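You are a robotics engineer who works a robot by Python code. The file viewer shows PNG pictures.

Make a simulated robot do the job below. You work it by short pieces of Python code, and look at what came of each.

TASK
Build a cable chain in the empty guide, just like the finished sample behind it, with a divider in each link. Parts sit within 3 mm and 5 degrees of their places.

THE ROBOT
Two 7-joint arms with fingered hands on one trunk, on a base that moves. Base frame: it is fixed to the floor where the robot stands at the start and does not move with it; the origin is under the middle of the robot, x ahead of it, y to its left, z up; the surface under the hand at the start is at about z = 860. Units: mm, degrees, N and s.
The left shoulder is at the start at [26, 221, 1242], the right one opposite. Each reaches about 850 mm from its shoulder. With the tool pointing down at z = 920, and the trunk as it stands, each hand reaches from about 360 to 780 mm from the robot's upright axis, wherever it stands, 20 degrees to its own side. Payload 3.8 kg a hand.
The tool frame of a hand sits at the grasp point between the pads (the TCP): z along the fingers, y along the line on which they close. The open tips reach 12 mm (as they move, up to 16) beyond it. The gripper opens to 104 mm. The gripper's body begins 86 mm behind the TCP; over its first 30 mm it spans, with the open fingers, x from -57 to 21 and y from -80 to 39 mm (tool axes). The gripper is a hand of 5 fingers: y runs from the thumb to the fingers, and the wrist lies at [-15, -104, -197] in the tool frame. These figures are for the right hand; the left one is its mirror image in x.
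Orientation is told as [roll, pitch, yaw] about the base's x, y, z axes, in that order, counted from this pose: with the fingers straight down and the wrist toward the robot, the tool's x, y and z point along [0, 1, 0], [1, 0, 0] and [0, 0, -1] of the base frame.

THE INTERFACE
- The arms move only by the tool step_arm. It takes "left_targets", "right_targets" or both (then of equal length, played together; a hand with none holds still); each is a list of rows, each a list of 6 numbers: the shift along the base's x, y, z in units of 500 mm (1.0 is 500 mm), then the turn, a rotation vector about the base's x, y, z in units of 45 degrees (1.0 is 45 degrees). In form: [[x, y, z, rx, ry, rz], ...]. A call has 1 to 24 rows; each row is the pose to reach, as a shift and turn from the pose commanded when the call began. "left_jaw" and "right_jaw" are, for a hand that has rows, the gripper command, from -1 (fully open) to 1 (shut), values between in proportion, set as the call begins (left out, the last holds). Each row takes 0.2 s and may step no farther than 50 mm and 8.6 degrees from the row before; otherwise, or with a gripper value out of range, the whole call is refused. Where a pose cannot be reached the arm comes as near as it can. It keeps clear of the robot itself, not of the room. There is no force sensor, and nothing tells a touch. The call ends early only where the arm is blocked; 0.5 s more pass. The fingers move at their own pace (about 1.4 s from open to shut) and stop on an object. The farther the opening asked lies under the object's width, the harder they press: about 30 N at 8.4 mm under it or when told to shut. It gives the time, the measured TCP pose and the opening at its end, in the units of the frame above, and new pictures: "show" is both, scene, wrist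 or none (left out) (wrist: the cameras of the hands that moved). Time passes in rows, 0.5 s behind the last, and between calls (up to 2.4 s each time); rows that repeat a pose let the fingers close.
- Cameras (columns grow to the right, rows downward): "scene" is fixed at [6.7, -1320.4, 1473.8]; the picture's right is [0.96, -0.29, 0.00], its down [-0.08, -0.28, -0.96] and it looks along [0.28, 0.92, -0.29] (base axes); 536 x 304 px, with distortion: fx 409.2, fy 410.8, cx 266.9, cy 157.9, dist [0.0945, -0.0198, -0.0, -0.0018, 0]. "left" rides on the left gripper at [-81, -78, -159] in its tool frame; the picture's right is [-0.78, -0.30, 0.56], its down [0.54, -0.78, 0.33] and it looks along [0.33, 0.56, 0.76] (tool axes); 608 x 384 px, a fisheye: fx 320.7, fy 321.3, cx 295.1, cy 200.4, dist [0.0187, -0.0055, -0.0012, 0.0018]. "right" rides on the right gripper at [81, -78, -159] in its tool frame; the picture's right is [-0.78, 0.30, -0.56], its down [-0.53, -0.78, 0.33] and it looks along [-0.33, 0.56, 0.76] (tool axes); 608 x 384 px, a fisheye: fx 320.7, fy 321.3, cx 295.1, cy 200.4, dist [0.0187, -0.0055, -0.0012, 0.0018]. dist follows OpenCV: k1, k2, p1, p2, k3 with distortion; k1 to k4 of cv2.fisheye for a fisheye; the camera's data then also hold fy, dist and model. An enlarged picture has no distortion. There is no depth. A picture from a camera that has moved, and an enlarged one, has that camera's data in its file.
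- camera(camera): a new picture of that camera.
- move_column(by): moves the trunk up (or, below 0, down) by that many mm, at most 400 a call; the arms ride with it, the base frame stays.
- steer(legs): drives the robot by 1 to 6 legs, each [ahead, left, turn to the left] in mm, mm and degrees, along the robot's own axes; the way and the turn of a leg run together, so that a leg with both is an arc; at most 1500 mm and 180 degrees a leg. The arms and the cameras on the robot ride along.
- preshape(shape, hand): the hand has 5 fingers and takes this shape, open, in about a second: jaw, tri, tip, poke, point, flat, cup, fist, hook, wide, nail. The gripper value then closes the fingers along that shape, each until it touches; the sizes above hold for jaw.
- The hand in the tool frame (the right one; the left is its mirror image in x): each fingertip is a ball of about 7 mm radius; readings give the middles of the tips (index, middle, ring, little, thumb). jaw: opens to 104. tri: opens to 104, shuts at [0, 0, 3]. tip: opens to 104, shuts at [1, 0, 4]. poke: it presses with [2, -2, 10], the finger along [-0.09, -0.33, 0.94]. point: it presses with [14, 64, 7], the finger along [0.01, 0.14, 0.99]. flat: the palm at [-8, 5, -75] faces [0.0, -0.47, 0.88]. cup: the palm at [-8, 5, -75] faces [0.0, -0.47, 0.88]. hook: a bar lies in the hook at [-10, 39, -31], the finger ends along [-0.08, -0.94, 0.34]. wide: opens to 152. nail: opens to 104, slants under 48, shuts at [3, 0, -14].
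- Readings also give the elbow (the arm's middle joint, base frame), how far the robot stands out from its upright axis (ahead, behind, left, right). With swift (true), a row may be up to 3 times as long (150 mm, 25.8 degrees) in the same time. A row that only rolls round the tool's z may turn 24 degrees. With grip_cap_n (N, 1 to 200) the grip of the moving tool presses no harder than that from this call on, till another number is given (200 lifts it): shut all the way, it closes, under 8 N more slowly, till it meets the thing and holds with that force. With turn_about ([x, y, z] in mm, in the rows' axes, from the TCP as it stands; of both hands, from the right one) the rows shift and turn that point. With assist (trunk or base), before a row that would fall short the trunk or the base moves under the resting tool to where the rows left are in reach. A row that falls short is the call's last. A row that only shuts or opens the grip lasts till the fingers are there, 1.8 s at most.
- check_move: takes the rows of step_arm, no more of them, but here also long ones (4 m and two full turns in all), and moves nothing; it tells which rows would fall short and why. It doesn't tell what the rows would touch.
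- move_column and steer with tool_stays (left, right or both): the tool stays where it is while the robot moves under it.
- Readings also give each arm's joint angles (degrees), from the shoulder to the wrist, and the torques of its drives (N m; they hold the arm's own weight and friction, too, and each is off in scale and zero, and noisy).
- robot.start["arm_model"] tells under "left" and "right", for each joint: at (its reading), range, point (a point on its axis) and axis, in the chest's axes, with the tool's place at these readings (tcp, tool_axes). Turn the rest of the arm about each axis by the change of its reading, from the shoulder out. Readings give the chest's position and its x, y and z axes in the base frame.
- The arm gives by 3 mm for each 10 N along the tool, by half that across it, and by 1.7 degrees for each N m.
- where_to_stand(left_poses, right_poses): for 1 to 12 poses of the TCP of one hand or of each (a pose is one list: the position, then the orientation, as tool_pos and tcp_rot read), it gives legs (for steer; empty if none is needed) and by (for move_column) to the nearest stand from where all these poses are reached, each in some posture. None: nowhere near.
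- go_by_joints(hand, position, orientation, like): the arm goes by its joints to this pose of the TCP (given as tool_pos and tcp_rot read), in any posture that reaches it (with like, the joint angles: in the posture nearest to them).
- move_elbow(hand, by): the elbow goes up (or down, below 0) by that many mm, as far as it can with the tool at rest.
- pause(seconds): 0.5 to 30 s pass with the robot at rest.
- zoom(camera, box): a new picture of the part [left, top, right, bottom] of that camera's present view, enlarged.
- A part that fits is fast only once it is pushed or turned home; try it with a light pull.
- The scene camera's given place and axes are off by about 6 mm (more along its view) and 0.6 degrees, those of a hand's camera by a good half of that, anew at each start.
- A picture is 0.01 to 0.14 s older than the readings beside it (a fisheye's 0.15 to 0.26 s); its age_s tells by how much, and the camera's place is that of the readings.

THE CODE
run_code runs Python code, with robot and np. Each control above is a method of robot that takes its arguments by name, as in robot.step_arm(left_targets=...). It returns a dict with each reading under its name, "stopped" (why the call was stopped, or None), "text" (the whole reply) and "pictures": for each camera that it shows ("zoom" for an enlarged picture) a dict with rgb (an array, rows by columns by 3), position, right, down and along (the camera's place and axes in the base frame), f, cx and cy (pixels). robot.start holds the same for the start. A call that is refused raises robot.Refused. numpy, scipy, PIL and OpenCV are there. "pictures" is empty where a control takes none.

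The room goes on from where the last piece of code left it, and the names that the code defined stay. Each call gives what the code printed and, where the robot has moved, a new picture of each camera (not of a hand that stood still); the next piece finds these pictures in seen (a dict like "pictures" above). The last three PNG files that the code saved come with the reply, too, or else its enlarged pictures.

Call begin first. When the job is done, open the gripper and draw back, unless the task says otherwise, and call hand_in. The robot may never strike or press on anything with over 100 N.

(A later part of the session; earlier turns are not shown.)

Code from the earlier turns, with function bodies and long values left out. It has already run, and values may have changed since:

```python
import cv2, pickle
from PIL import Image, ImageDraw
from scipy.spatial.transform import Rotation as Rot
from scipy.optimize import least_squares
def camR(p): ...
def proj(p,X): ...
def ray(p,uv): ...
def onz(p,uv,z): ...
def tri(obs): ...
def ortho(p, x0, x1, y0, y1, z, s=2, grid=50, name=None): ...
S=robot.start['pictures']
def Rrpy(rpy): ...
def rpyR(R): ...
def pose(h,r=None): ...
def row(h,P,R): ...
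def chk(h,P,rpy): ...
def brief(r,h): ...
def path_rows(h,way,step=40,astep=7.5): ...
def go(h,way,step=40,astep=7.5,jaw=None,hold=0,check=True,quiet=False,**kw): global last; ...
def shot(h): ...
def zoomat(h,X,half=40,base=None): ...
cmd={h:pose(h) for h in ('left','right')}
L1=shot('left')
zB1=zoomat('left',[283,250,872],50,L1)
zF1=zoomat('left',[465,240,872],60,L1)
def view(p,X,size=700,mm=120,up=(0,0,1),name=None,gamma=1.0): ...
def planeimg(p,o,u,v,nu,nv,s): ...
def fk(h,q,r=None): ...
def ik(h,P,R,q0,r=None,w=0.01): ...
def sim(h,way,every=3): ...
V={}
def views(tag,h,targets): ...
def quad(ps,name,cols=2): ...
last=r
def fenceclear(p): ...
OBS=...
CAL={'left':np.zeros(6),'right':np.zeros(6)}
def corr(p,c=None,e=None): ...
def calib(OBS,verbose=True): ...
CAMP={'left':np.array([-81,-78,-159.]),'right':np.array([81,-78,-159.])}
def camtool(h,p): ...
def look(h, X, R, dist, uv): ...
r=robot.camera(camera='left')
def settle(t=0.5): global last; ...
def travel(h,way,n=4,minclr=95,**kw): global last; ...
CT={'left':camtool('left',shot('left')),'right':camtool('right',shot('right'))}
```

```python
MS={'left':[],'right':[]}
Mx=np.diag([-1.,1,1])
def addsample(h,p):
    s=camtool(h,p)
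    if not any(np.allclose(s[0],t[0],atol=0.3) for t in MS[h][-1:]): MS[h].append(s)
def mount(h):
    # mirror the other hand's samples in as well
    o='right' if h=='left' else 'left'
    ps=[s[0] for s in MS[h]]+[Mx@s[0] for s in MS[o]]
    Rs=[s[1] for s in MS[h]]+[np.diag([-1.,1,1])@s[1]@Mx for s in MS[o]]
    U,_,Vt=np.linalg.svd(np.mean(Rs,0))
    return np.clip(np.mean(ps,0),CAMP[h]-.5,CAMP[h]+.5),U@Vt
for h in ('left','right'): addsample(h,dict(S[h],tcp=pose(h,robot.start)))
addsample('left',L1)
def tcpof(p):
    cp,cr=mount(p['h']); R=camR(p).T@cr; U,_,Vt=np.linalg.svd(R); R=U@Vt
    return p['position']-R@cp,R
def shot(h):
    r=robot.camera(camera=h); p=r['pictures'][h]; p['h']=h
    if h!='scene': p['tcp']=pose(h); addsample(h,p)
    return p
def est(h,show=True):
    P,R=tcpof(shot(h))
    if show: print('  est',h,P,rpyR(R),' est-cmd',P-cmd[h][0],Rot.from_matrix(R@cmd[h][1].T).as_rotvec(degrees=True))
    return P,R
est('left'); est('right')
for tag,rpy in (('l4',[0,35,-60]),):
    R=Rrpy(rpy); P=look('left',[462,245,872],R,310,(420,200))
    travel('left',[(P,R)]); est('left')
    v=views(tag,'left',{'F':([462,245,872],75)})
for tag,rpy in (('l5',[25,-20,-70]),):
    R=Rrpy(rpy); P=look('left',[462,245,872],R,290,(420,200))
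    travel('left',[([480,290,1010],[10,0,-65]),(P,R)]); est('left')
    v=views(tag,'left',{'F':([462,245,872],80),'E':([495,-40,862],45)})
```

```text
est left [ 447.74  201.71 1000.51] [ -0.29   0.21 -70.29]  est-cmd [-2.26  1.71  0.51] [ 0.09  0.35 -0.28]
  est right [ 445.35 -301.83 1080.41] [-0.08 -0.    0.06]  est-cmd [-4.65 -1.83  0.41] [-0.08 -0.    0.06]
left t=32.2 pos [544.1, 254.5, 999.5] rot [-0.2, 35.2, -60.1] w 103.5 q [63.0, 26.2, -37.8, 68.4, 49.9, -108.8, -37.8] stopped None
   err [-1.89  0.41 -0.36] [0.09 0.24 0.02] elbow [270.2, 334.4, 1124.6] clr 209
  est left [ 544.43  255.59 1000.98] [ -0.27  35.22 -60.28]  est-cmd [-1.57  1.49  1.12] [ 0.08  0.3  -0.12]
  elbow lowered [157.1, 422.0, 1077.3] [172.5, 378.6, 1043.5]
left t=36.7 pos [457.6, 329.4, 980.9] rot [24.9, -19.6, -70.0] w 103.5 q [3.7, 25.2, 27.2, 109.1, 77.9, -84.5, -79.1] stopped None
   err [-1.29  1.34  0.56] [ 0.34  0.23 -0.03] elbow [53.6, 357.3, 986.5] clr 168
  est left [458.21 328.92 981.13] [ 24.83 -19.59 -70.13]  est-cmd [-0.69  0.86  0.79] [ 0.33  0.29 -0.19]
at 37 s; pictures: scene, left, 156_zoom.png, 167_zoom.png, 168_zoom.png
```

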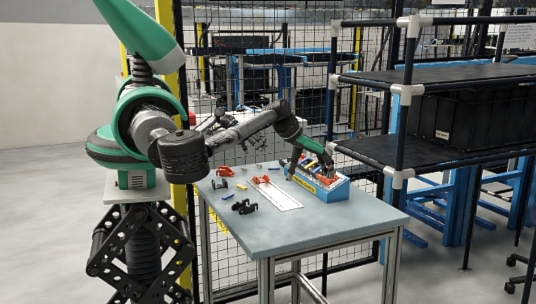

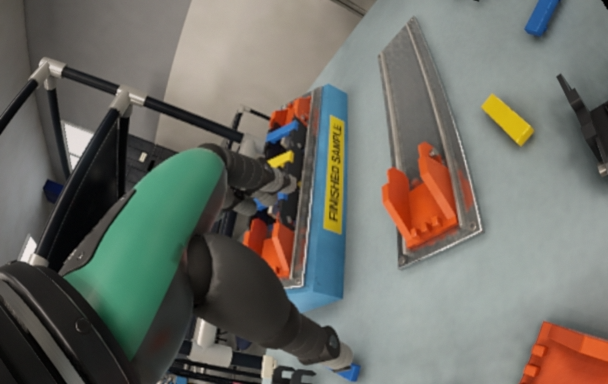

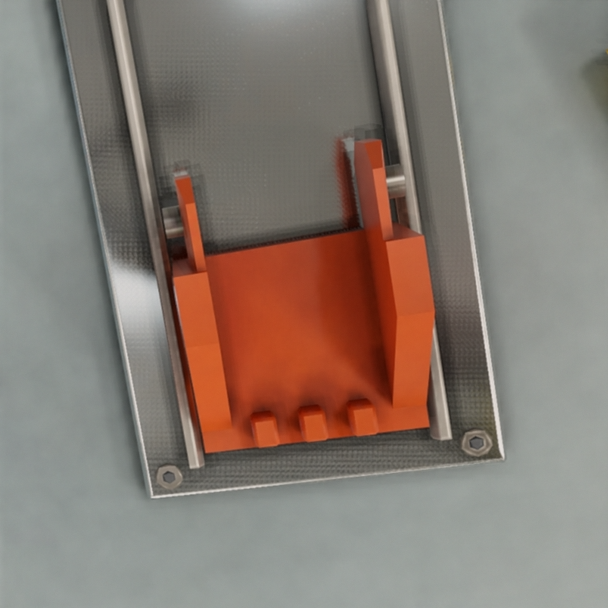

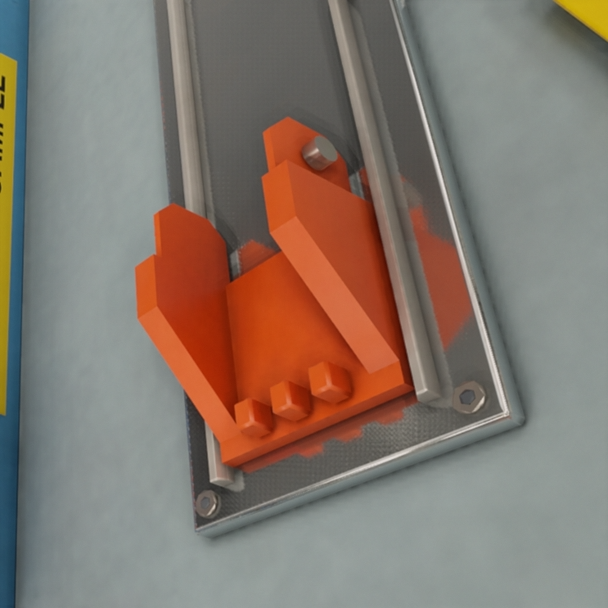

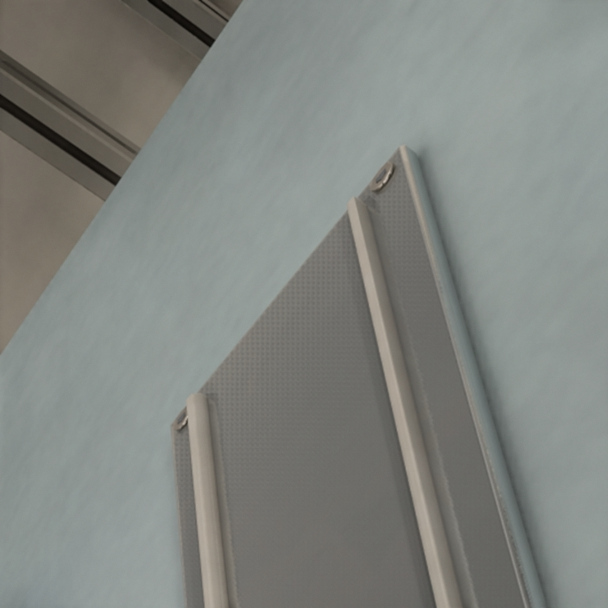

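```python
OBS+=[(V['l4']['F'],5,dict(s1=(169,476),s2=(476,442),a1=(173,277),a2=(207,272),a3=(184,347),a4=(219,343),b2=(386,241),b1=(424,235),b4=(395,317),b3=(434,312),c1=(205,453),c2=(429,427))),
(V['l5']['F'],6,dict(s1=(207,503),s2=(468,396),a1=(135,267),a2=(155,254),a3=(137,318),a4=(158,306),b2=(262,177),b1=(288,160),b4=(270,233),b3=(297,217),c1=(222,459),c2=(405,381))),
(V['l5']['E'],6,dict(s3=(180,421),s4=(381,177)))]
XP,EV=calib(OBS)
cmd['left']=(cmd['left'][0]+[-1.5,1.4,0.8],Rot.from_rotvec([.15,.3,-.2],degrees=True).as_matrix()@cmd['left'][1])
cmd['right']=est('right')
```

```text
0 {} rms 0.54
1 {} rms 0.62
1 {} rms 0.48
2 {'b4': (-0.1, -1.6)} rms 0.52
2 {} rms 0.53
3 {'b3': (2.1, 2.1), 'b4': (0.2, 2.1), 'a3': (-2.1, -0.1)} rms 0.94
4 {'c1': (-1.3, -1.5)} rms 0.69
0 {'p2': (1.0, -2.4)} rms 1.03
2 {} rms 0.62
3 {'q2': (-0.3, -1.7)} rms 0.92
4 {} rms 0.51
5 {'b4': (2.0, -0.6)} rms 0.63
6 {'c1': (-0.4, 3.8)} rms 0.93
6 {} rms 0.17
left [-4.23 -1.77  0.53  0.2   0.02  0.33] [0.57 0.49 0.82 0.12 0.09 0.12]
right [-0. -0.  0.  0.  0. -0.] [4.  4.  4.  0.4 0.4 0.4]
[[-0.12 -0.08 -0.07 -0.02  0.05 -0.05]
 [ 0.02 -0.02  0.02 -0.    0.   -0.05]
 [-0.04  0.05 -0.15 -0.01  0.01  0.01]
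 [-0.04  0.09  0.23  0.02  0.05  0.05]
 [-0.01  0.03 -0.42  0.01 -0.05  0.03]
 [ 0.05 -0.2  -0.02 -0.06 -0.02  0.  ]
 [ 0.15  0.12  0.43 -0.   -0.13  0.03]]
s1 [494.77 291.74 868.78] [0.31 0.3  0.71]
s2 [416.6  282.33 869.31] [0.24 0.23 0.64]
a1 [491.19 229.31 900.2 ] [0.28 0.26 0.68]
a2 [483.19 228.48 899.99] [0.26 0.25 0.68]
a3 [489.11 247.29 900.26] [0.27 0.25 0.68]
a4 [481.05 246.49 900.27] [0.25 0.24 0.67]
b2 [442.88 223.53 900.34] [0.22 0.22 0.65]
b1 [435.02 222.7  899.97] [0.22 0.22 0.65]
b4 [440.84 241.6  900.37] [0.22 0.21 0.65]
b3 [432.97 240.81 900.26] [0.21 0.21 0.64]
c1 [484.73 283.4  873.04] [0.3  0.29 0.73]
c2 [428.44 276.49 873.  ] [0.24 0.22 0.65]
s3 [535.8  -44.55 869.91] [0.95 1.63 1.37]
s4 [457.19 -54.05 870.11] [0.78 1.87 1.37]
p1 [312.7  273.31 895.96] [0.42 0.36 0.79]
p2 [304.48 273.14 895.18] [0.46 0.38 0.8 ]
q1 [255.9  272.4  894.97] [0.58 0.48 0.88]
q2 [264.08 272.61 895.16] [0.56 0.46 0.87]
  est right [ 445.38 -301.67 1080.53] [-0.08 -0.01  0.02]  est-cmd [-4.62 -1.67  0.53] [-0.08 -0.01  0.02]
at 37 s; pictures: none, as the robot has not moved
```

```python
def plane(p,o,u,v,ur,vr,s=8,grid=5,gamma=1.0,name=None,lab=10):
    # u to the right, v up
    p=corr(p); o=np.array(o,float); u=np.array(u,float); v=np.array(v,float)
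    W=int((ur[1]-ur[0])*s); H=int((vr[1]-vr[0])*s)
    A,B=np.meshgrid(ur[0]+np.arange(W)/s,vr[1]-np.arange(H)/s)
    P=o+A.reshape(-1,1)*u+B.reshape(-1,1)*v
    uv=proj(p,P).astype(np.float32)
    im=cv2.remap(p['rgb'],uv[:,0].reshape(H,W),uv[:,1].reshape(H,W),cv2.INTER_CUBIC)
    if gamma!=1: im=(255*(im/255.)**gamma).astype(np.uint8)
    I=Image.fromarray(im); D=ImageDraw.Draw(I,'RGBA')
    if grid:
        for a in np.arange(np.ceil(ur[0]/grid)*grid,ur[1],grid):
            x=(a-ur[0])*s; D.line([(x,0),(x,H)],fill=(0,255,255,110 if a==0 else 60 if a%lab==0 else 25))
            if a%lab==0: D.text((x+2,2),'%d'%a,fill=(255,255,0,255))
        for b in np.arange(np.ceil(vr[0]/grid)*grid,vr[1],grid):
            y=(vr[1]-b)*s; D.line([(0,y),(W,y)],fill=(0,255,255,110 if b==0 else 60 if b%lab==0 else 25))
            if b%lab==0: D.text((2,y+1),'%d'%b,fill=(255,255,0,255))
    if name: I.save(name)
    return I
EZ=np.array([0,0,1.])
def dirs(deg):
    a=np.radians(deg); return np.array([np.cos(a),np.sin(a),0]),np.array([-np.sin(a),np.cos(a),0])
w,u=dirs(0.9)
oB=(XP['p1']+XP['q1'])/2-u*20; oB[2]=863.3
quad([plane(V['l3']['B'],oB+w*28.2,u,EZ,(-55,55),(-6,38),9,gamma=.5),plane(V['l2']['B'],oB+w*28.2,u,EZ,(-55,55),(-6,38),9,gamma=.5)],'a.png',1)
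quad([plane(V['l3']['B'],oB-w*20.2,u,EZ,(-55,55),(-6,38),9,gamma=.5),plane(V['l2']['B'],oB-w*20.2,u,EZ,(-55,55),(-6,38),9,gamma=.5)],'b.png',1)
quad([plane(V['l1']['B'],oB+EZ*32,u,w,(-55,55),(-35,35),8,gamma=.5),plane(zB1,oB+EZ*32,u,w,(-55,55),(-35,35),8,gamma=.5)],'c.png',1)
```

```text
at 37 s; pictures: a.png, b.png, c.png
```

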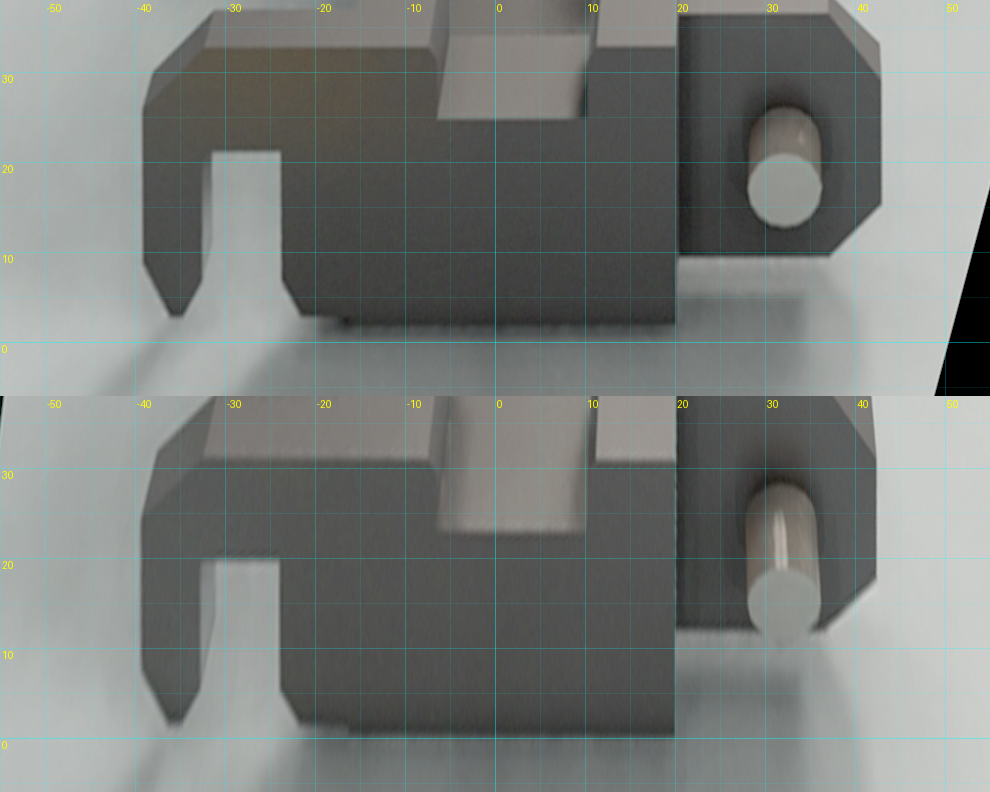

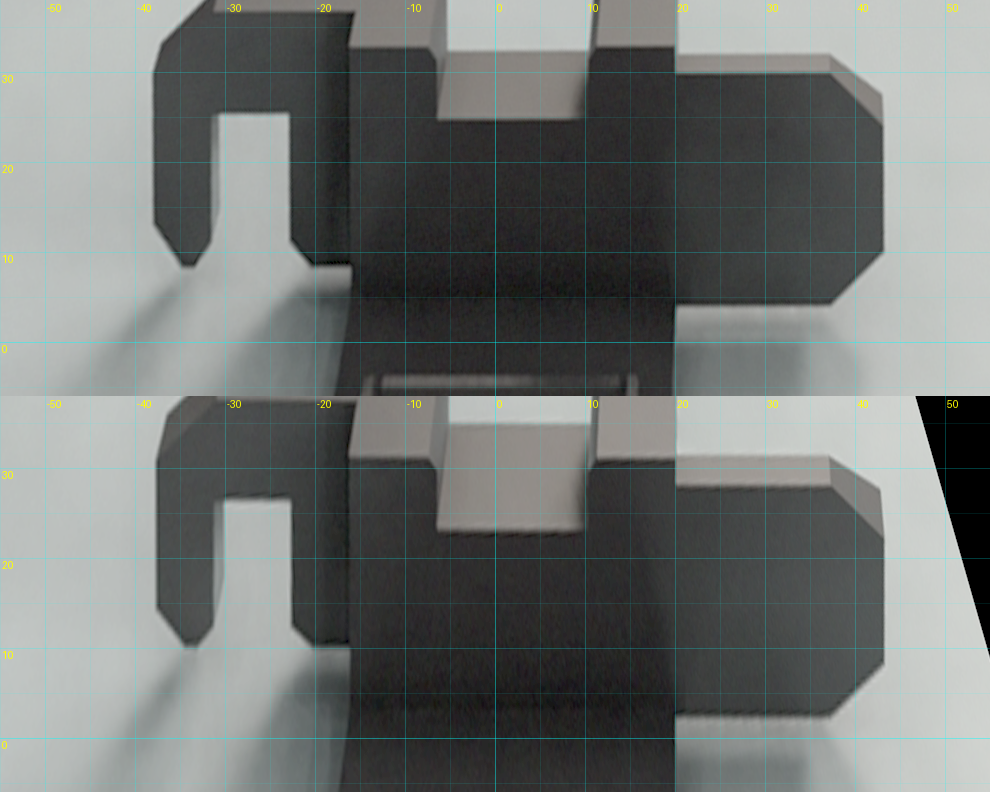

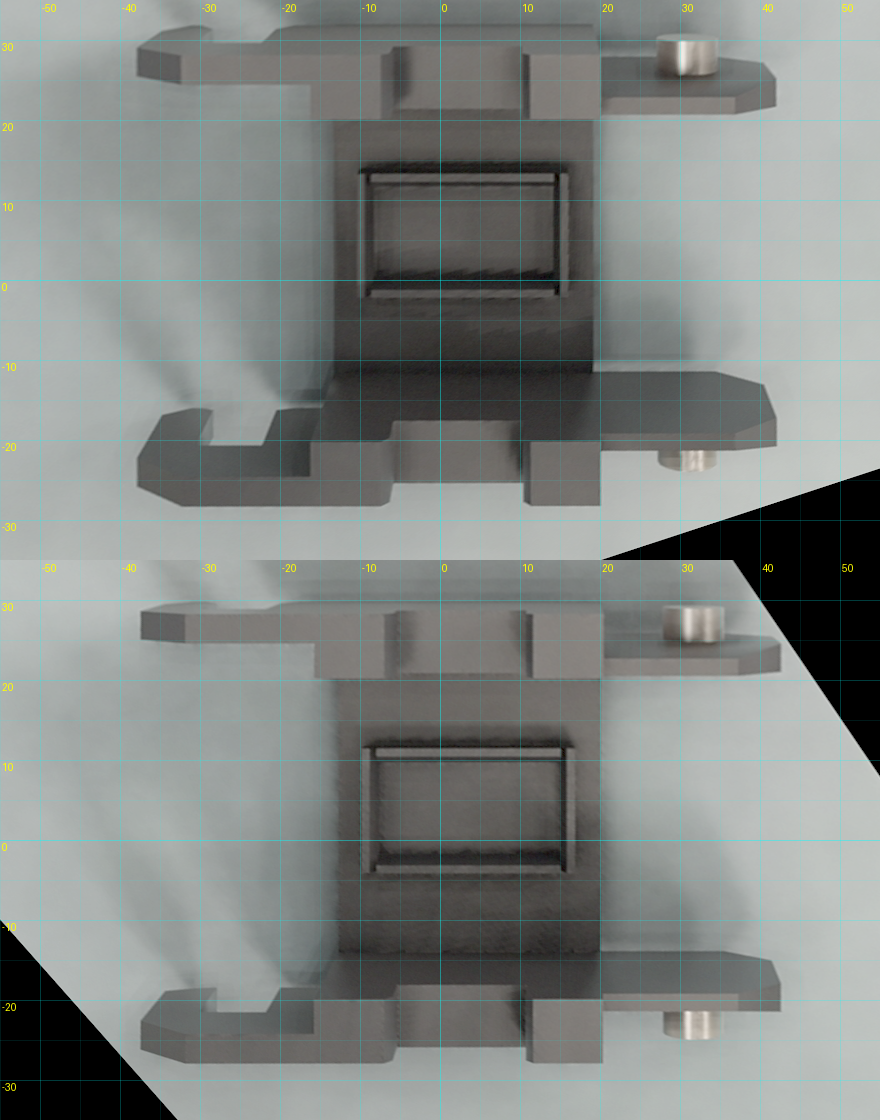

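```python
class Model:
    def __init__(s,prisms,ds=1.0):
        # prism: (x0,x1,[(y,z),...])
        s.pr=[]
        for x0,x1,poly in prisms:
            poly=np.array(poly,float); lo=poly.min(0)-.2; hi=poly.max(0)+.2; k=40
            m=np.zeros(tuple(((hi-lo)*k).astype(int)[::-1]+2),np.uint8)
            cv2.fillPoly(m,[np.round((poly-lo)*k).astype(np.int32)],1)
            s.pr.append((min(x0,x1),max(x0,x1),poly,lo,m,k))
        P=[];T=[]
        for x0,x1,poly,_,_,_ in s.pr:
            n=len(poly); E=[]
            for i in range(n):
                a,b=poly[i],poly[(i+1)%n]
                for x in (x0,x1): E.append((np.r_[x,a],np.r_[x,b]))
                if n!=16: E.append((np.r_[x0,a],np.r_[x1,a]))
            for a,b in E:
                L=np.linalg.norm(b-a); m=max(1,int(L/ds))
                for t in (np.arange(m)+.5)/m: P.append(a+(b-a)*t); T.append((b-a)/L)
        P=np.array(P);T=np.array(T)
        n1=np.cross(T,[.31,.57,.76]); n1/=np.linalg.norm(n1,axis=1)[:,None]; n2=np.cross(T,n1)
        an=np.arange(72)*np.pi/36
        D=n1[:,None]*np.cos(an)[None,:,None]+n2[:,None]*np.sin(an)[None,:,None]
        ins=s.inside(P[:,None]+.3*D); fr=ins.mean(1)
        keep=(np.abs(fr-.5)>.065)&(fr<.9)
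        out=(D*(~ins)[:,:,None]).sum(1); out/=np.maximum(np.linalg.norm(out,axis=1),1e-9)[:,None]
        s.P=P[keep]; s.T=T[keep]; s.O=out[keep]
    def inside(s,Q):
        r=np.zeros(Q.shape[:-1],bool)
        for x0,x1,poly,lo,m,k in s.pr:
            i=np.round((Q[...,1]-lo[0])*k).astype(int); j=np.round((Q[...,2]-lo[1])*k).astype(int)
            ok=(Q[...,0]>=x0)&(Q[...,0]<=x1)&(i>=0)&(j>=0)&(i<m.shape[1])&(j<m.shape[0])
            r[ok]|=m[j[ok],i[ok]]>0
        return r
    def blocked(s,Q,c):
        d=c-Q; d/=np.linalg.norm(d,axis=1)[:,None]
        t=np.r_[np.arange(.2,6,.3),np.arange(6,90,.8)]
        return s.inside(Q[:,None]+d[:,None]*t[None,:,None]).any(1)
def sym(x0,x1,poly): return [(x0,x1,poly),(-x1,-x0,poly)]
def box(x0,x1,y0,y1,z0,z1): return (x0,x1,[(y0,z0),(y1,z0),(y1,z1),(y0,z1)])
def circ(y,z,r): return [(y+r*np.cos(a),z+r*np.sin(a)) for a in np.arange(16)*np.pi/8]
FORK=[(18,1),(23.4,1),(25.6,5),(25.6,19.3),(34.4,19.3),(34.4,5),(36.6,1),(38,1),(41,7),(41,24),(34,31),(18,31)]
INNER=[(-18,2.5),(-35,2.5),(-41,8.5),(-41,22.5),(-35,28.5),(-18,28.5)]
def mklink(ph=8):
  return Model(sym(20,28,[(-18,0),(18,0),(18,31),(9.3,31),(8.3,29.8),(8.3,23),(-8.3,23),(-8.3,29.8),(-9.3,31),(-18,31)])+sym(24.4,28,FORK)+sym(20,23.6,INNER)+sym(23.6,28,circ(-30,15.5,4))+[box(-20,20,-18,18,0,4),box(7,8.5,-14,14,4,ph),box(-8.5,-7,-14,14,4,ph),box(-7,7,12.5,14,4,ph),box(-7,7,-14,-12.5,4,ph)])
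LINK=mklink()
FIXED=Model(sym(20,28,[(-18,0),(36,0),(36,4),(32,4),(0,31),(-18,31)])+sym(20,23.6,INNER)+sym(23.6,28,circ(-30,15.5,4))+[box(-20,20,-18,36,0,4)])
def Pz(x,y,z,yaw): return (np.array([x,y,z],float),Rot.from_euler('z',yaw,degrees=True).as_matrix())
def show(T): return '[%.2f %.2f %.2f] rpy [%.2f %.2f %.2f]'%(*T[0],*Rot.from_matrix(T[1]).as_euler('xyz',degrees=True))
def visible(M,T,p,others=()):
    c=(p['position']-T[0])@T[1]; Q=M.P+.15*M.O; vis=~M.blocked(Q,c)
    W=Q@T[1].T+T[0]
    for M2,T2 in others: vis&=~M2.blocked((W-T2[0])@T2[1],(p['position']-T2[0])@T2[1])
    uv=proj(p,W); H,Wd=p['rgb'].shape[:2]
    vis&=(uv[:,0]>3)&(uv[:,1]>3)&(uv[:,0]<Wd-4)&(uv[:,1]<H-4)
    if 'mask' in p:
        i=np.clip(uv.round().astype(int),0,[Wd-1,H-1]); vis&=~p['mask'][i[:,1],i[:,0]]
    return vis
def fit(M,T,pics,dof='xyzw',rng=(14,8,5,3,2),others=(),thr=0.018,verbose=True,piv=(0,0,15)):
    pics=[corr(p) for p in pics]; G=[cv2.GaussianBlur(np.sqrt(p['rgb'].astype(np.float32)/255),(0,0),0.9) for p in pics]
    idx=['xyzuvw'.index(c) for c in dof]; piv=np.array(piv,float)
    def app(T,x):
        d=np.zeros(6); d[idx]=x; R=Rot.from_rotvec(d[3:],degrees=True).as_matrix()@T[1]
        return (T[0]+T[1]@piv+d[:3]-R@piv,R)
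    for it,r in enumerate(rng):
        data=[]
        if it in (0,2): VI=[visible(M,T,p,others) for p in pics]
        for p,g,vis in zip(pics,G,VI):
            P=M.P[vis]; W=P@T[1].T+T[0]; uv=proj(p,W); t=proj(p,W+.2*M.T[vis]@T[1].T)-uv
            t/=np.linalg.norm(t,axis=1)[:,None]; n=np.c_[-t[:,1],t[:,0]]
            ss=np.arange(-r-1.5,r+1.51,.5); prof=0
            for a in (-1.5,0,1.5):
                Q=(uv[:,None]+n[:,None]*ss[None,:,None]+a*t[:,None]).astype(np.float32)
                prof=prof+cv2.remap(g,Q[...,0],Q[...,1],cv2.INTER_LINEAR,borderMode=cv2.BORDER_REPLICATE)/3
            gr=np.linalg.norm(prof[:,2:]-prof[:,:-2],axis=2); s2=ss[1:-1]
            pk=np.zeros_like(gr); pk[:,1:-1]=np.where((gr[:,1:-1]>=gr[:,2:])&(gr[:,1:-1]>=gr[:,:-2]),gr[:,1:-1],0)
            sc=np.minimum(pk,.06)*(pk>thr)*np.exp(-.5*(s2/(.7*r))**2); j=np.clip(sc.argmax(1),1,len(s2)-2); i=np.arange(len(j)); ok=sc[i,j]>0
            a,b,c=gr[i,j-1],gr[i,j],gr[i,j+1]; off=s2[j]+.25*(a-c)/np.minimum(a-2*b+c,-1e-9)
            data.append((p,P[ok],(uv+n*off[:,None])[ok],n[ok],np.sqrt(np.minimum(b[ok],.06)/.06)))
        def f(x):
            T2=app(T,x); return np.concatenate([((proj(p,P@T2[1].T+T2[0])-q)*n).sum(1)*w for p,P,q,n,w in data])
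        s=least_squares(f,np.zeros(len(idx)),loss='cauchy',f_scale=max(.7,r/4),diff_step=None); T=app(T,s.x)
    if verbose: print('fit',show(T),'n',len(s.fun),'/',sum(v.sum() for v in VI),'med %.2f'%np.median(np.abs(s.fun)),'inl %.2f'%np.mean(np.abs(s.fun)<1.5))
    return T
def overlay(p,items,gamma=.6,scale=1.5,name=None):
    p=corr(p); im=(255*(p['rgb']/255.)**gamma).astype(np.uint8); im=cv2.resize(im,None,fx=scale,fy=scale,interpolation=cv2.INTER_CUBIC)
    cols=[(0,255,0),(255,0,255),(0,255,255),(255,255,0),(255,0,0)]*3
    for k,(M,T) in enumerate(items):
        vis=visible(M,T,p,[o for i,o in enumerate(items) if i!=k])
        for x,y in (proj(p,M.P[vis]@T[1].T+T[0])+.5)*scale-.5: cv2.circle(im,(int(x*8),int(y*8)),7,cols[k],-1,cv2.LINE_AA,3)
    if name: Image.fromarray(im).save(name)
    return im
TB=Pz(284.3,254.8,864.5,180.9)
pB=[zB1,V['l1']['B'],V['l2']['B'],V['l3']['B']]
TB=fit(LINK,TB,pB,'xyzuvw')
for p in pB: fit(LINK,TB,[p],'xyw'); fit(LINK,TB,[p],'xyzuvw')
quad([overlay(p,[(LINK,TB)],scale=1) for p in pB],'a.png')
TF=Pz(461,244,869.2,6.9)
pF=[zF1]+[V['l%d'%i]['F'] for i in range(6)]
TF=fit(FIXED,TF,pF,'xyzuvw')
for p in pF: fit(FIXED,TF,[p],'xyw')
quad([overlay(p,[(FIXED,TF)],scale=1) for p in pF[:4]],'b.png')
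```

```text
fit [284.96 254.85 865.45] rpy [0.10 -0.10 -179.17] n 4193 / 5085 med 0.63 inl 0.84
fit [284.99 255.11 865.45] rpy [0.10 -0.10 -179.15] n 1080 / 1329 med 0.43 inl 0.92
fit [285.06 255.06 865.18] rpy [0.25 0.21 -179.13] n 1080 / 1323 med 0.29 inl 0.91
fit [284.86 254.74 865.45] rpy [0.10 -0.10 -179.21] n 1051 / 1290 med 0.33 inl 0.94
fit [284.96 254.72 865.86] rpy [0.24 -0.09 -179.21] n 1054 / 1290 med 0.28 inl 0.94
fit [285.72 254.89 865.45] rpy [0.10 -0.10 -179.25] n 1149 / 1292 med 0.34 inl 0.92
fit [285.59 254.86 865.21] rpy [0.16 -0.14 -179.25] n 1159 / 1299 med 0.31 inl 0.92
fit [285.00 254.82 865.45] rpy [0.10 -0.10 -179.14] n 1036 / 1167 med 0.52 inl 0.90
fit [285.76 254.95 866.33] rpy [0.08 -0.10 -179.14] n 1027 / 1167 med 0.36 inl 0.91
fit [460.84 244.06 870.14] rpy [0.36 0.10 6.87] n 4551 / 5635 med 0.71 inl 0.84
fit [460.69 244.56 870.14] rpy [0.36 0.10 7.20] n 707 / 782 med 0.80 inl 0.76
fit [460.64 243.96 870.14] rpy [0.36 0.10 7.15] n 777 / 867 med 0.56 inl 0.96
fit [460.61 244.03 870.14] rpy [0.36 0.10 6.95] n 691 / 783 med 0.61 inl 0.91
fit [460.87 243.96 870.14] rpy [0.36 0.10 6.82] n 759 / 805 med 0.40 inl 0.97
fit [461.00 244.35 870.14] rpy [0.36 0.10 6.71] n 704 / 791 med 0.60 inl 0.89
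fit [460.94 244.38 870.14] rpy [0.36 0.10 6.90] n 788 / 855 med 0.65 inl 0.86
fit [458.65 245.20 870.14] rpy [0.36 0.10 6.88] n 671 / 750 med 0.43 inl 0.83
at 37 s; pictures: a.png, b.png
```

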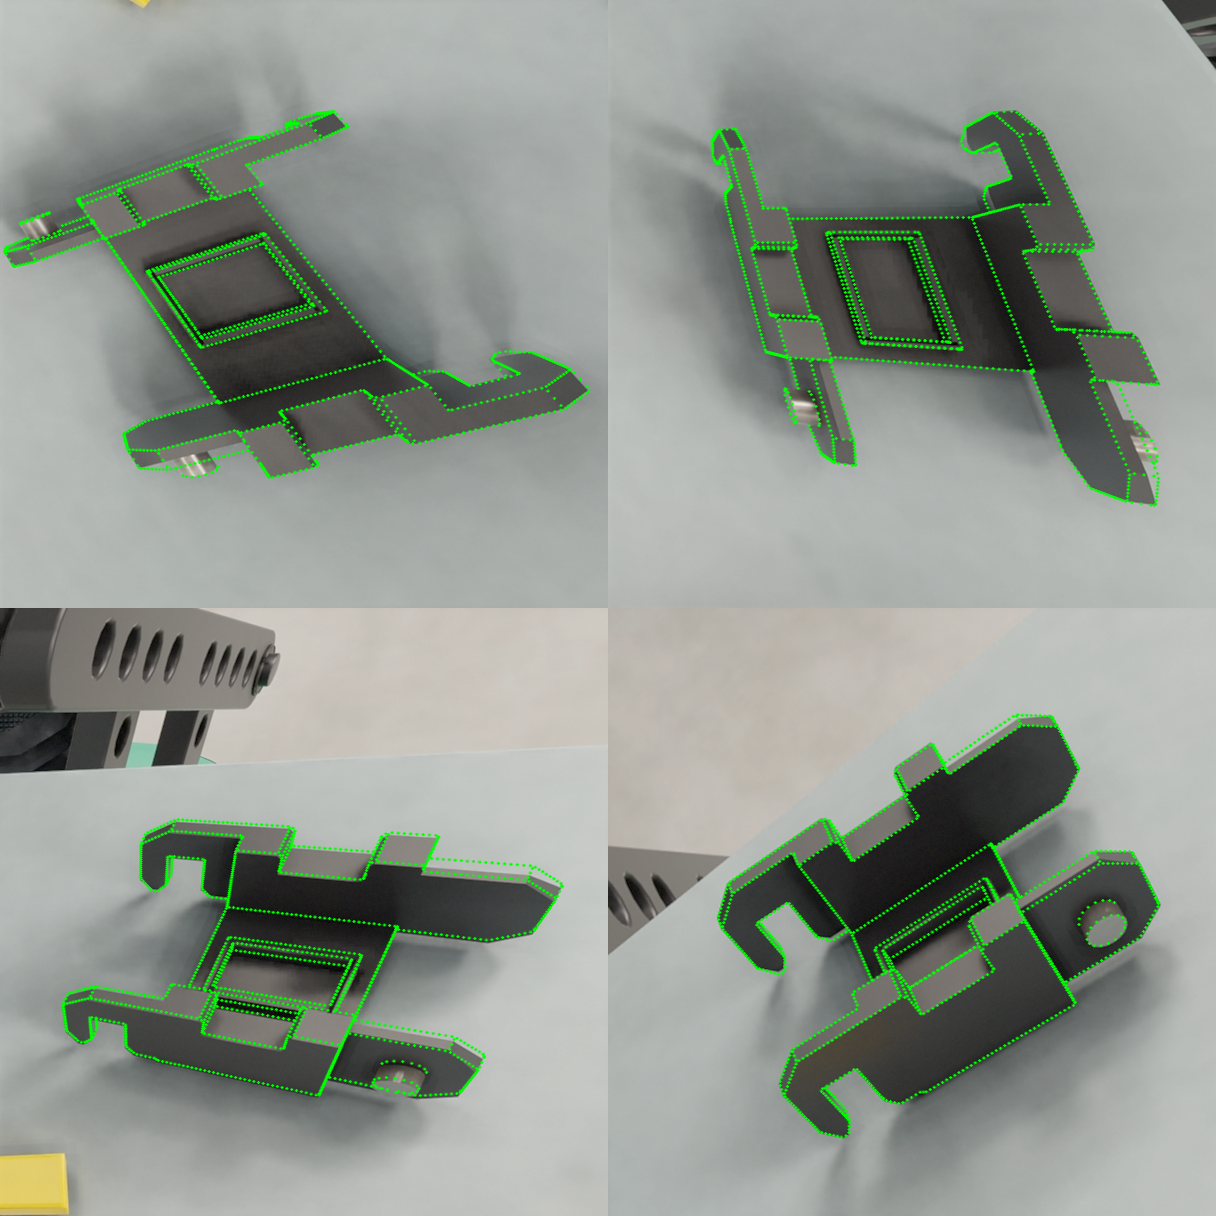

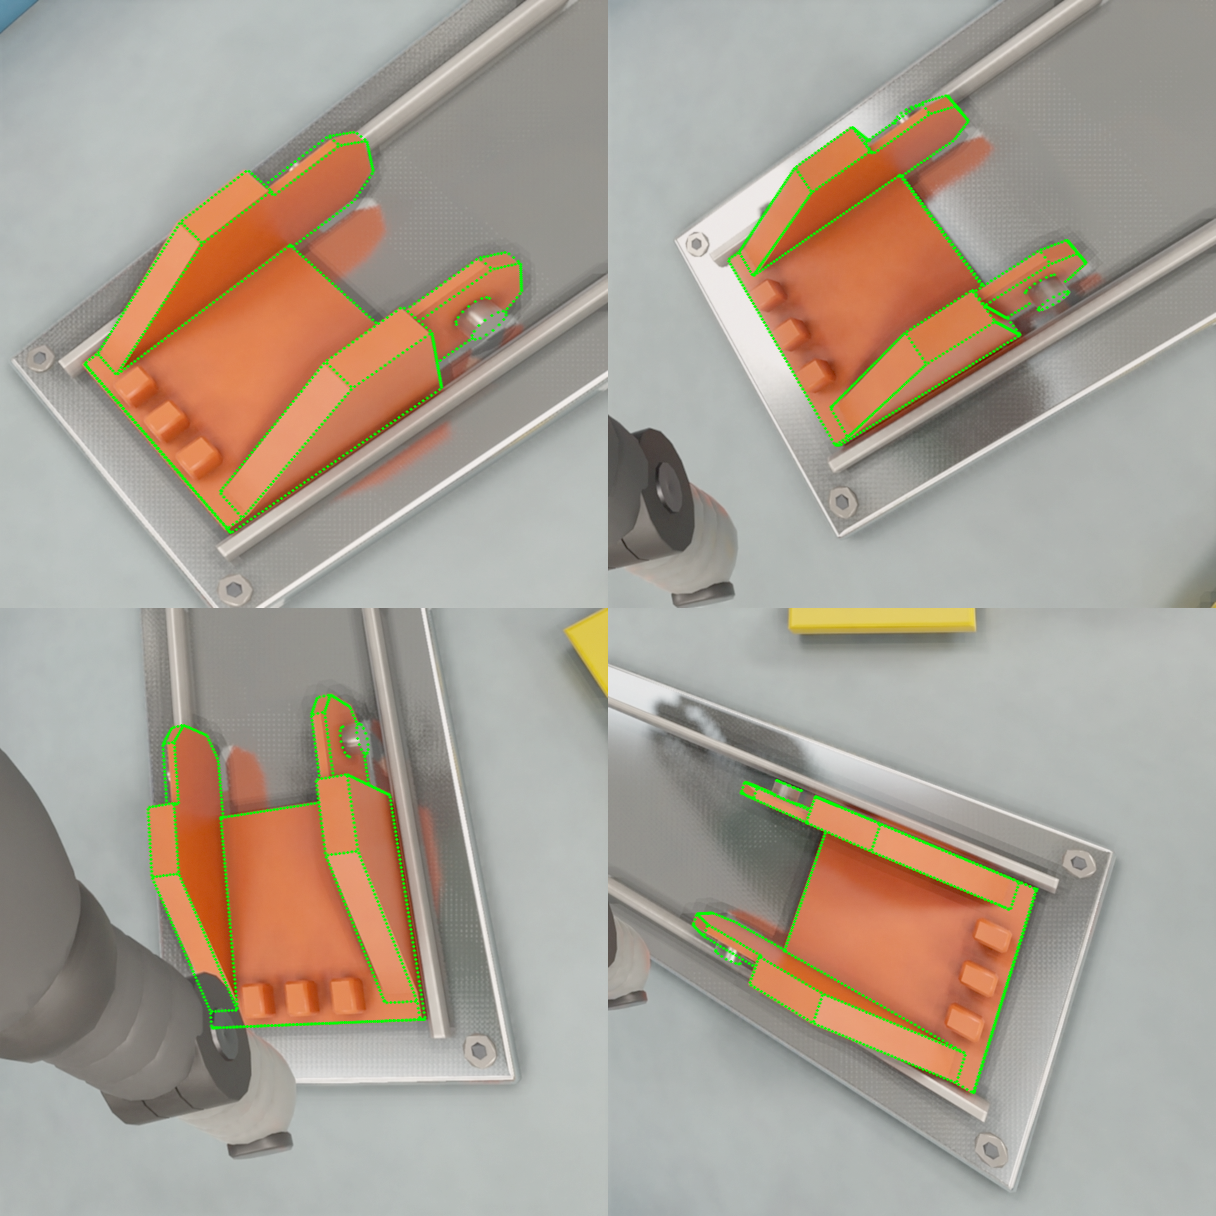

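```python
def matches(M,T,p,r,others=(),thr=0.018):
    g=cv2.GaussianBlur(np.sqrt(p['rgb'].astype(np.float32)/255),(0,0),0.9); vis=visible(M,T,p,others)
    P=M.P[vis]; W=P@T[1].T+T[0]; uv=proj(p,W); t=proj(p,W+.2*M.T[vis]@T[1].T)-uv
    t/=np.linalg.norm(t,axis=1)[:,None]; n=np.c_[-t[:,1],t[:,0]]
    ss=np.arange(-r-1.5,r+1.51,.5); prof=0
    for a in (-1.5,0,1.5):
        Q=(uv[:,None]+n[:,None]*ss[None,:,None]+a*t[:,None]).astype(np.float32)
        prof=prof+cv2.remap(g,Q[...,0],Q[...,1],cv2.INTER_LINEAR,borderMode=cv2.BORDER_REPLICATE)/3
    gr=np.linalg.norm(prof[:,2:]-prof[:,:-2],axis=2); s2=ss[1:-1]
    pk=np.zeros_like(gr); pk[:,1:-1]=np.where((gr[:,1:-1]>=gr[:,2:])&(gr[:,1:-1]>=gr[:,:-2]),gr[:,1:-1],0)
    sc=np.minimum(pk,.06)*(pk>thr)*np.exp(-.5*(s2/(.7*r))**2); j=np.clip(sc.argmax(1),1,len(s2)-2); i=np.arange(len(j)); ok=sc[i,j]>0
    a,b,c=gr[i,j-1],gr[i,j],gr[i,j+1]; off=s2[j]+.25*(a-c)/np.minimum(a-2*b+c,-1e-9)
    return P[ok],(uv+n*off[:,None])[ok],n[ok],np.sqrt(np.minimum(b[ok],.06)/.06)
KX=np.array([0,7,8.5,20,22.4,24.4,28]); KY=np.array([0,8.3,9.3,12.5,14,18,25.6,34.4,41]); KZ=np.array([0,1,2.5,4,8,15.5,19.3,23,28.5,31])
def build(kx,ky,kz):
    def m(pr):
        x0,x1,poly=pr; fx=lambda x:np.sign(x)*np.interp(abs(x),KX,kx)
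        return (fx(x0),fx(x1),[(np.sign(y)*np.interp(abs(y),KY,ky),np.interp(z,KZ,kz)) for y,z in poly])
    return m
LP=sym(20,28,[(-18,0),(18,0),(18,31),(9.3,31),(8.3,29.8),(8.3,23),(-8.3,23),(-8.3,29.8),(-9.3,31),(-18,31)])+sym(24.4,28,FORK)+sym(20,22.4,INNER)+sym(22.4,28,circ(-30,15.5,4))+[box(-20,20,-18,18,0,4),box(7,8.5,-14,14,4,8),box(-8.5,-7,-14,14,4,8),box(-7,7,12.5,14,4,8),box(-7,7,-14,-12.5,4,8)]
FP=sym(20,28,[(-18,0),(36,0),(36,4),(32,4),(0,31),(-18,31)])+sym(20,22.4,INNER)+sym(22.4,28,circ(-30,15.5,4))+[box(-20,20,-18,36,0,4)]
LINK=Model(LP); FIXED=Model(FP)
pC=[V['l1']['C'],V['l2']['C']]
for p,uv in zip(pC[:1],[[(378,215),(400,231),(272,144),(254,129)]]): print(onz(corr(p),uv,896))
```

```text
[[301.99   1.97 896.  ]
 [299.13   9.34 896.  ]
 [317.52 -35.21 896.  ]
 [320.28 -43.17 896.  ]]
at 37 s; pictures: none, as the robot has not moved
```

```python
TC=fit(LINK,Pz(326.4,-10.2,865,-68),pC,'xyzw')
def yawof(T): return np.degrees(np.arctan2(T[1][1,0],T[1][0,0]))
kx,ky,kz=KX.copy(),KY.copy(),KZ.copy()
def deform(P,k0,k1):
    return np.c_[np.sign(P[:,0])*np.interp(abs(P[:,0]),k0[0],k1[0]),np.sign(P[:,1])*np.interp(abs(P[:,1]),k0[1],k1[1]),np.interp(P[:,2],k0[2],k1[2])]
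TS=[TB,TC,TF]
sets=[(0,p,i) for p,i in zip(pB,(0,2,3,4))]+[(1,p,i) for p,i in zip(pC,(2,3))]+[(2,p,i) for i,p in enumerate(pF)]
EV=np.zeros((7,6))
for r_ in (7,4,3):
    k0=(kx,ky,kz); m=build(*k0); LINK=Model([m(p) for p in LP]); FIXED=Model([m(p) for p in FP]); MM=[LINK,LINK,FIXED]
    D=[]
    for o,p,i in sets:
        P,q,n,w_=matches(MM[o],TS[o],corr(p,CAL['left'],EV[i]),r_)
        ok=(P[:,1]<1) if o==2 else np.ones(len(P),bool)
        D.append((o,p,i,P[ok],q[ok],n[ok],w_[ok]))
    def unpack(x):
        c=x[:6]; T=[Pz(*x[6+4*j:10+4*j]) for j in range(3)]; a=18
        k1=(np.r_[0,x[a:a+6]],np.r_[0,x[a+6:a+14]],np.r_[0,x[a+14:a+23]]); return c,T,k1,x[41:].reshape(7,6)
    def f(x):
        c,T,k1,E=unpack(x); out=[]
        for o,p,i,P,q,n,w_ in D:
            out.append(.3*((proj(corr(p,c,E[i]),deform(P,k0,k1)@T[o][1].T+T[o][0])-q)*n).sum(1)*w_)
        return np.concatenate(out+[(x[18:41]-np.r_[KX[1:],KY[1:],KZ[1:]])*.3,c/[4,4,4,.4,.4,.4]*.3,(E/[.25,.25,.25,.06,.06,.06]).ravel()*.3,[10*(T[0][0][2]-T[1][0][2])]])
    x0=np.r_[CAL['left'],np.concatenate([np.r_[T[0],yawof(T)] for T in TS]),kx[1:],ky[1:],kz[1:],EV.ravel()]
    s=least_squares(f,x0,loss='soft_l1',f_scale=.3,max_nfev=15)
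    c,TS,(kx,ky,kz),EV=unpack(s.x); CAL['left']=c
    print(c,np.median(np.abs(s.fun))/.3,[show(T) for T in TS]); print(kx,ky,kz)
print(EV)
m=build(kx,ky,kz); LINK=Model([m(p) for p in LP]); FIXED=Model([m(p) for p in FP]); TB,TC,TF=TS
for p in pF: fit(FIXED,TF,[p],'xyw')
for p in pB: fit(LINK,TB,[p],'xyw')
```

```text
fit [326.70 -9.46 864.24] rpy [0.00 0.00 -67.95] n 1712 / 2417 med 0.64 inl 0.77
[-4.28 -2.38 -0.36  0.25  0.12  0.21] 0.4377225898042786 ['[284.63 254.82 864.22] rpy [0.00 0.00 -179.16]', '[326.89 -10.45 864.26] rpy [0.00 0.00 -67.91]', '[461.27 244.00 870.31] rpy [0.00 0.00 6.84]']
[ 0.    7.14  8.27 20.17 22.72 24.59 28.23] [ 0.    8.38  9.33 12.95 14.14 18.18 25.82 34.65 41.29] [ 0.    1.28  2.02  3.21  7.43 14.9  19.17 23.06 28.17 31.15]
[-3.97 -2.58 -0.45  0.35  0.16  0.25] 0.32909766647201816 ['[284.08 254.74 863.23] rpy [0.00 0.00 -179.06]', '[326.80 -11.23 863.27] rpy [0.00 0.00 -67.81]', '[461.23 244.11 869.46] rpy [0.00 0.00 6.94]']
[ 0.    7.13  8.36 20.23 22.73 24.65 28.3 ] [ 0.    8.39  9.37 13.25 14.41 18.22 25.91 34.76 41.42] [ 0.    1.4   1.95  3.12  7.38 14.93 19.31 23.16 28.21 31.27]
[-3.95 -2.64 -0.51  0.37  0.15  0.27] 0.27224417109339005 ['[283.92 254.72 863.13] rpy [0.00 0.00 -179.05]', '[326.68 -11.47 863.15] rpy [0.00 0.00 -67.80]', '[461.22 244.08 869.34] rpy [0.00 0.00 6.94]']
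[ 0.    7.08  8.39 20.24 22.64 24.66 28.33] [ 0.    8.4   9.38 13.49 14.6  18.23 25.93 34.79 41.43] [ 0.    1.36  2.02  3.14  7.38 14.93 19.34 23.18 28.25 31.3 ]
[[-0.01 -0.68  0.35  0.11  0.04 -0.05]
 [ 0.31  0.08 -0.03 -0.01  0.   -0.14]
 [-0.07 -0.04 -0.37  0.   -0.02  0.04]
 [ 0.22  0.1   0.13  0.01  0.09  0.1 ]
 [-0.12 -0.14 -0.95  0.07 -0.06 -0.01]
 [-0.15 -0.02 -0.09 -0.07 -0.12  0.03]
 [-0.05  1.    1.64  0.02 -0.01  0.01]]
fit [461.25 244.44 869.34] rpy [0.00 0.00 7.14] n 710 / 785 med 0.33 inl 0.91
fit [460.77 244.22 869.34] rpy [0.00 0.00 7.18] n 783 / 866 med 0.33 inl 0.96
fit [461.26 244.18 869.34] rpy [0.00 0.00 7.05] n 698 / 785 med 0.37 inl 0.90
fit [461.28 244.01 869.34] rpy [0.00 0.00 6.90] n 744 / 803 med 0.24 inl 0.98
fit [460.88 243.96 869.34] rpy [0.00 0.00 6.84] n 699 / 790 med 0.38 inl 0.96
fit [460.83 244.50 869.34] rpy [0.00 0.00 6.78] n 780 / 854 med 0.37 inl 0.93
fit [459.65 244.30 869.34] rpy [0.00 0.00 7.03] n 676 / 748 med 0.94 inl 0.75
fit [284.19 254.81 863.13] rpy [0.00 0.00 -179.02] n 1119 / 1333 med 0.31 inl 0.95
fit [283.82 254.78 863.13] rpy [0.00 0.00 -179.06] n 1119 / 1328 med 0.27 inl 0.96
fit [284.26 254.85 863.13] rpy [0.00 0.00 -179.13] n 1193 / 1298 med 0.28 inl 0.94
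fit [282.60 254.31 863.13] rpy [0.00 0.00 -179.01] n 1037 / 1149 med 0.40 inl 0.94
at 37 s; pictures: none, as the robot has not moved
```

```python
travel('left',[([450,270,1000],[0,0,-40]),([470,230,960],[0,0,6.9])]); est('left')
travel('right',[([480,-200,1020],[0,0,45]),([520,-130,1000],[0,0,90])]); est('right')
```

```text
left t=41.6 pos [471.1, 228.7, 959.6] rot [0.2, -0.1, 7.1] w 103.5 q [13.1, 17.2, -6.1, 123.0, 8.1, -94.7, 19.6] stopped None
   err [ 1.1 -1.3 -0.4] [ 0.21 -0.07  0.2 ] elbow [102.4, 305.2, 969.8] clr 215
  est left [470.52 229.17 960.94] [ 0.22 -0.17  7.19]  est-cmd [ 0.52 -0.83  0.94] [ 0.24 -0.14  0.29]
CHECK FAIL right hand would fall short: row 1, 2, 3, 4 (row 1: joint 7 at its end (1 is at the shoulder); short by 4.0 mm and 1.0 degrees; another posture of the arm reaches the last pose; with assist the robot looks for a place from which the rows are in reach)
right fingertips at the last pose, as now bent (base frame): [[519.0, -124.0, 1010.0], [534.0, -132.0, 1009.0], [549.0, -140.0, 1013.0], [560.0, -150.0, 1032.0], [465.0, -228.0, 1012.0]]
Traceback (most recent call last):
  File "code28", line 3, in <module>
    travel('right',[([480,-200,1020],[0,0,45]),([520,-130,1000],[0,0,90])]); est('right')
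    ~~~~~~^^^^^^^^^^^^^^^^^^^^^^^^^^^^^^^^^^^^^^^^^^^^^^^^^^^^^^^^^^^^^^^^^
  File "code20", line 19, in travel
    r=go(h,ch,step=50,astep=8.5,quiet=True,**kw)
  File "code6", line 30, in go
    print('CHECK FAIL',t); raise RuntimeError('reach')
                           ^^^^^^^^^^^^^^^^^^^^^^^^^^^
RuntimeError: reach
at 43 s; pictures: scene, right, left
```

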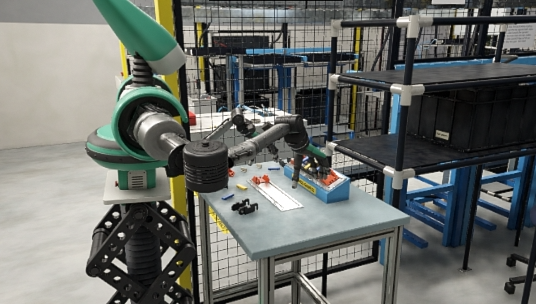

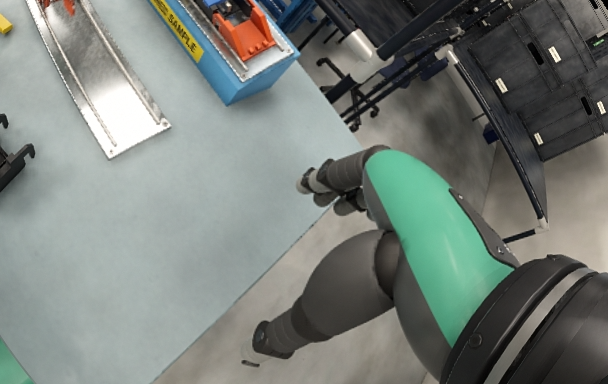

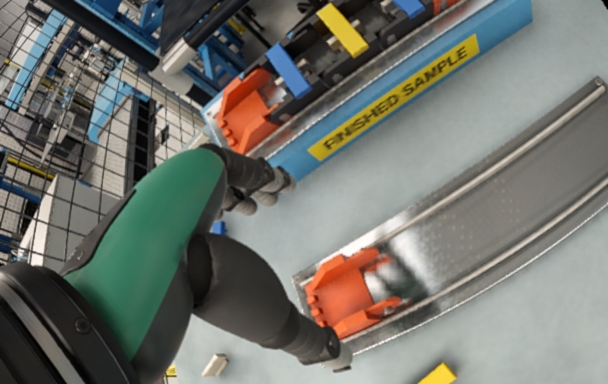

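```python
last=robot.move_elbow(hand='left',by=70); print(last['left_elbow'],fenceclear(last['left_elbow']))
travel('right',[([450,-260,1100],[0,0,10])])
q,e=ik('right',np.array([450,-260,1100.]),Rrpy([0,0,30]),[15,45,0,122,40,-85,20]); print(q,e)
try:
    r=robot.go_by_joints(hand='right',position=[450,-260,1100],orientation=[0,0,30],like=list(q)); last=r; print(r['text'])
    settle(); cmd['right']=(np.array([450,-260,1100.]),Rrpy([0,0,30])); est('right')
except robot.Refused as e: print('refused',e)
```

```text
[116.4, 408.5, 1034.2] 111.5
right t=45.6 pos [450.8, -261.1, 1099.5] rot [0.2, 0.1, 9.9] w 103.5 q [70.6, 79.0, -55.9, 125.4, -107.9, 71.8, -143.1] stopped None
   err [ 0.8 -1.1 -0.5] [ 0.18  0.13 -0.1 ] elbow [105.1, -502.3, 1227.8] clr 112
[ 31.34  45.67  -1.3  120.42  63.7  -98.02   1.51] 0.001731923687504016
clock: 50.6
left_tool_pos: [470.8, 229.3, 959.3]
left_tcp_rot: [0.2, -0.1, 7.1]
left_gripper_width: 103.5
left_shape: jaw
left_fingertips: [[-6.6, 58.1, 3.3], [11.1, 58.1, 3.7], [28.2, 60.3, 0.2], [41.8, 57.0, -19.0], [-0.7, -58.6, 2.9]]
left_joint angles: [19.6, 41.7, -20.5, 122.8, 24.0, -88.1, 41.4]
left_joint torques: [9.56, 4.53, 5.28, 3.32, -0.52, 0.62, -0.19]
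left_elbow: [114.4, 408.4, 1033.5]
right_tool_pos: [449.6, -260.4, 1100.3]
right_tcp_rot: [0.1, 0.0, 30.2]
right_gripper_width: 103.5
right_shape: jaw
right_fingertips: [[6.4, 58.2, 3.5], [-11.2, 58.8, 4.0], [-27.9, 58.7, 0.3], [-42.5, 57.4, -19.7], [-0.4, -58.1, 1.8]]
right_joint angles: [35.0, 63.9, -13.2, 120.1, 75.5, -82.1, 6.8]
right_joint torques: [11.61, 6.49, 8.0, 2.39, -0.14, 0.81, 0.08]
right_elbow: [120.1, -481.5, 1141.8]
trunk travel left (down, up): [-315.0, 142.0]
robot x, y, heading: [-0.2, 1.7, 0.1]
stands out: [546.0, 323.0, 486.0, 559.0]
chest position: [-14.2, 0.1, 1243.4]
chest axes: [[0.9986, 0.0, -0.0538], [0.0, 1.0, 0.0], [0.0538, 0.0, 0.9986]]
  est right [ 449.48 -259.47 1099.63] [ 0.03  0.02 30.3 ]  est-cmd [-0.52  0.53 -0.37] [0.02 0.03 0.3 ]
at 51 s; pictures: scene, right
```

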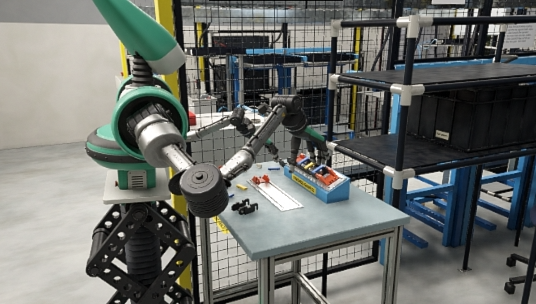

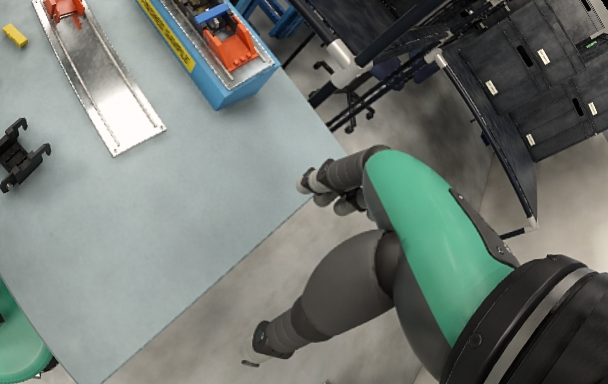

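```python
travel('right',[([540,-120,980],[0,0,85])]); est('right')
last=robot.preshape(shape='tri',hand='left'); print(last['left_fingertips'],last['left_gripper_width'])
def jawv(wd,full=104): return 1-2*wd/full
def grip(h,wd=None,val=None,hold=1,**kw):
    r=go(h,[cmd[h]],jaw=val if val is not None else jawv(wd),hold=hold,check=False,quiet=True,**kw)
    r=settle(); print('w',r[h+'_gripper_width'],r[h+'_fingertips']); return r
for wd in (90,75,66,56): grip('left',wd)
b=shot('right'); z=zoomat('right',[470,230,990],70,b)
```

```text
right t=54.2 pos [539.9, -121.3, 980.5] rot [0.1, 0.1, 85.0] w 103.5 q [55.4, 28.7, -38.6, 76.4, 80.2, -86.8, -55.0] stopped None
   err [-0.1 -1.3  0.5] [-0.09  0.11 -0.  ] elbow [247.8, -345.6, 1099.1] clr 112
  est right [ 539.29 -119.82  979.81] [ 0.03  0.04 85.06]  est-cmd [-0.71  0.18 -0.19] [-0.04  0.03  0.06]
[[-8.9, 58.2, 2.8], [9.5, 58.2, 4.2], [25.1, -8.1, -50.4], [35.7, -9.2, -56.7], [-0.3, -59.7, 1.6]] 101.9
w 89.6 [[-8.8, 51.9, 3.5], [9.3, 51.8, 4.4], [25.0, -7.4, -54.5], [36.6, -8.0, -62.0], [-0.4, -52.9, 2.9]]
w 76.9 [[-8.9, 44.3, 4.6], [8.5, 44.9, 3.8], [25.0, -7.4, -54.5], [36.4, -8.7, -62.4], [-0.6, -45.7, 3.2]]
w 68.0 [[-8.9, 39.7, 4.3], [8.6, 40.7, 4.3], [25.0, -7.4, -54.5], [36.3, -8.1, -62.0], [0.0, -40.9, 3.1]]
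w 55.0 [[-8.9, 34.9, 3.8], [9.2, 34.1, 2.7], [25.0, -7.4, -54.5], [36.5, -7.9, -61.6], [0.4, -34.7, 2.9]]
at 61 s; pictures: scene, right, left, 209_zoom.png
```

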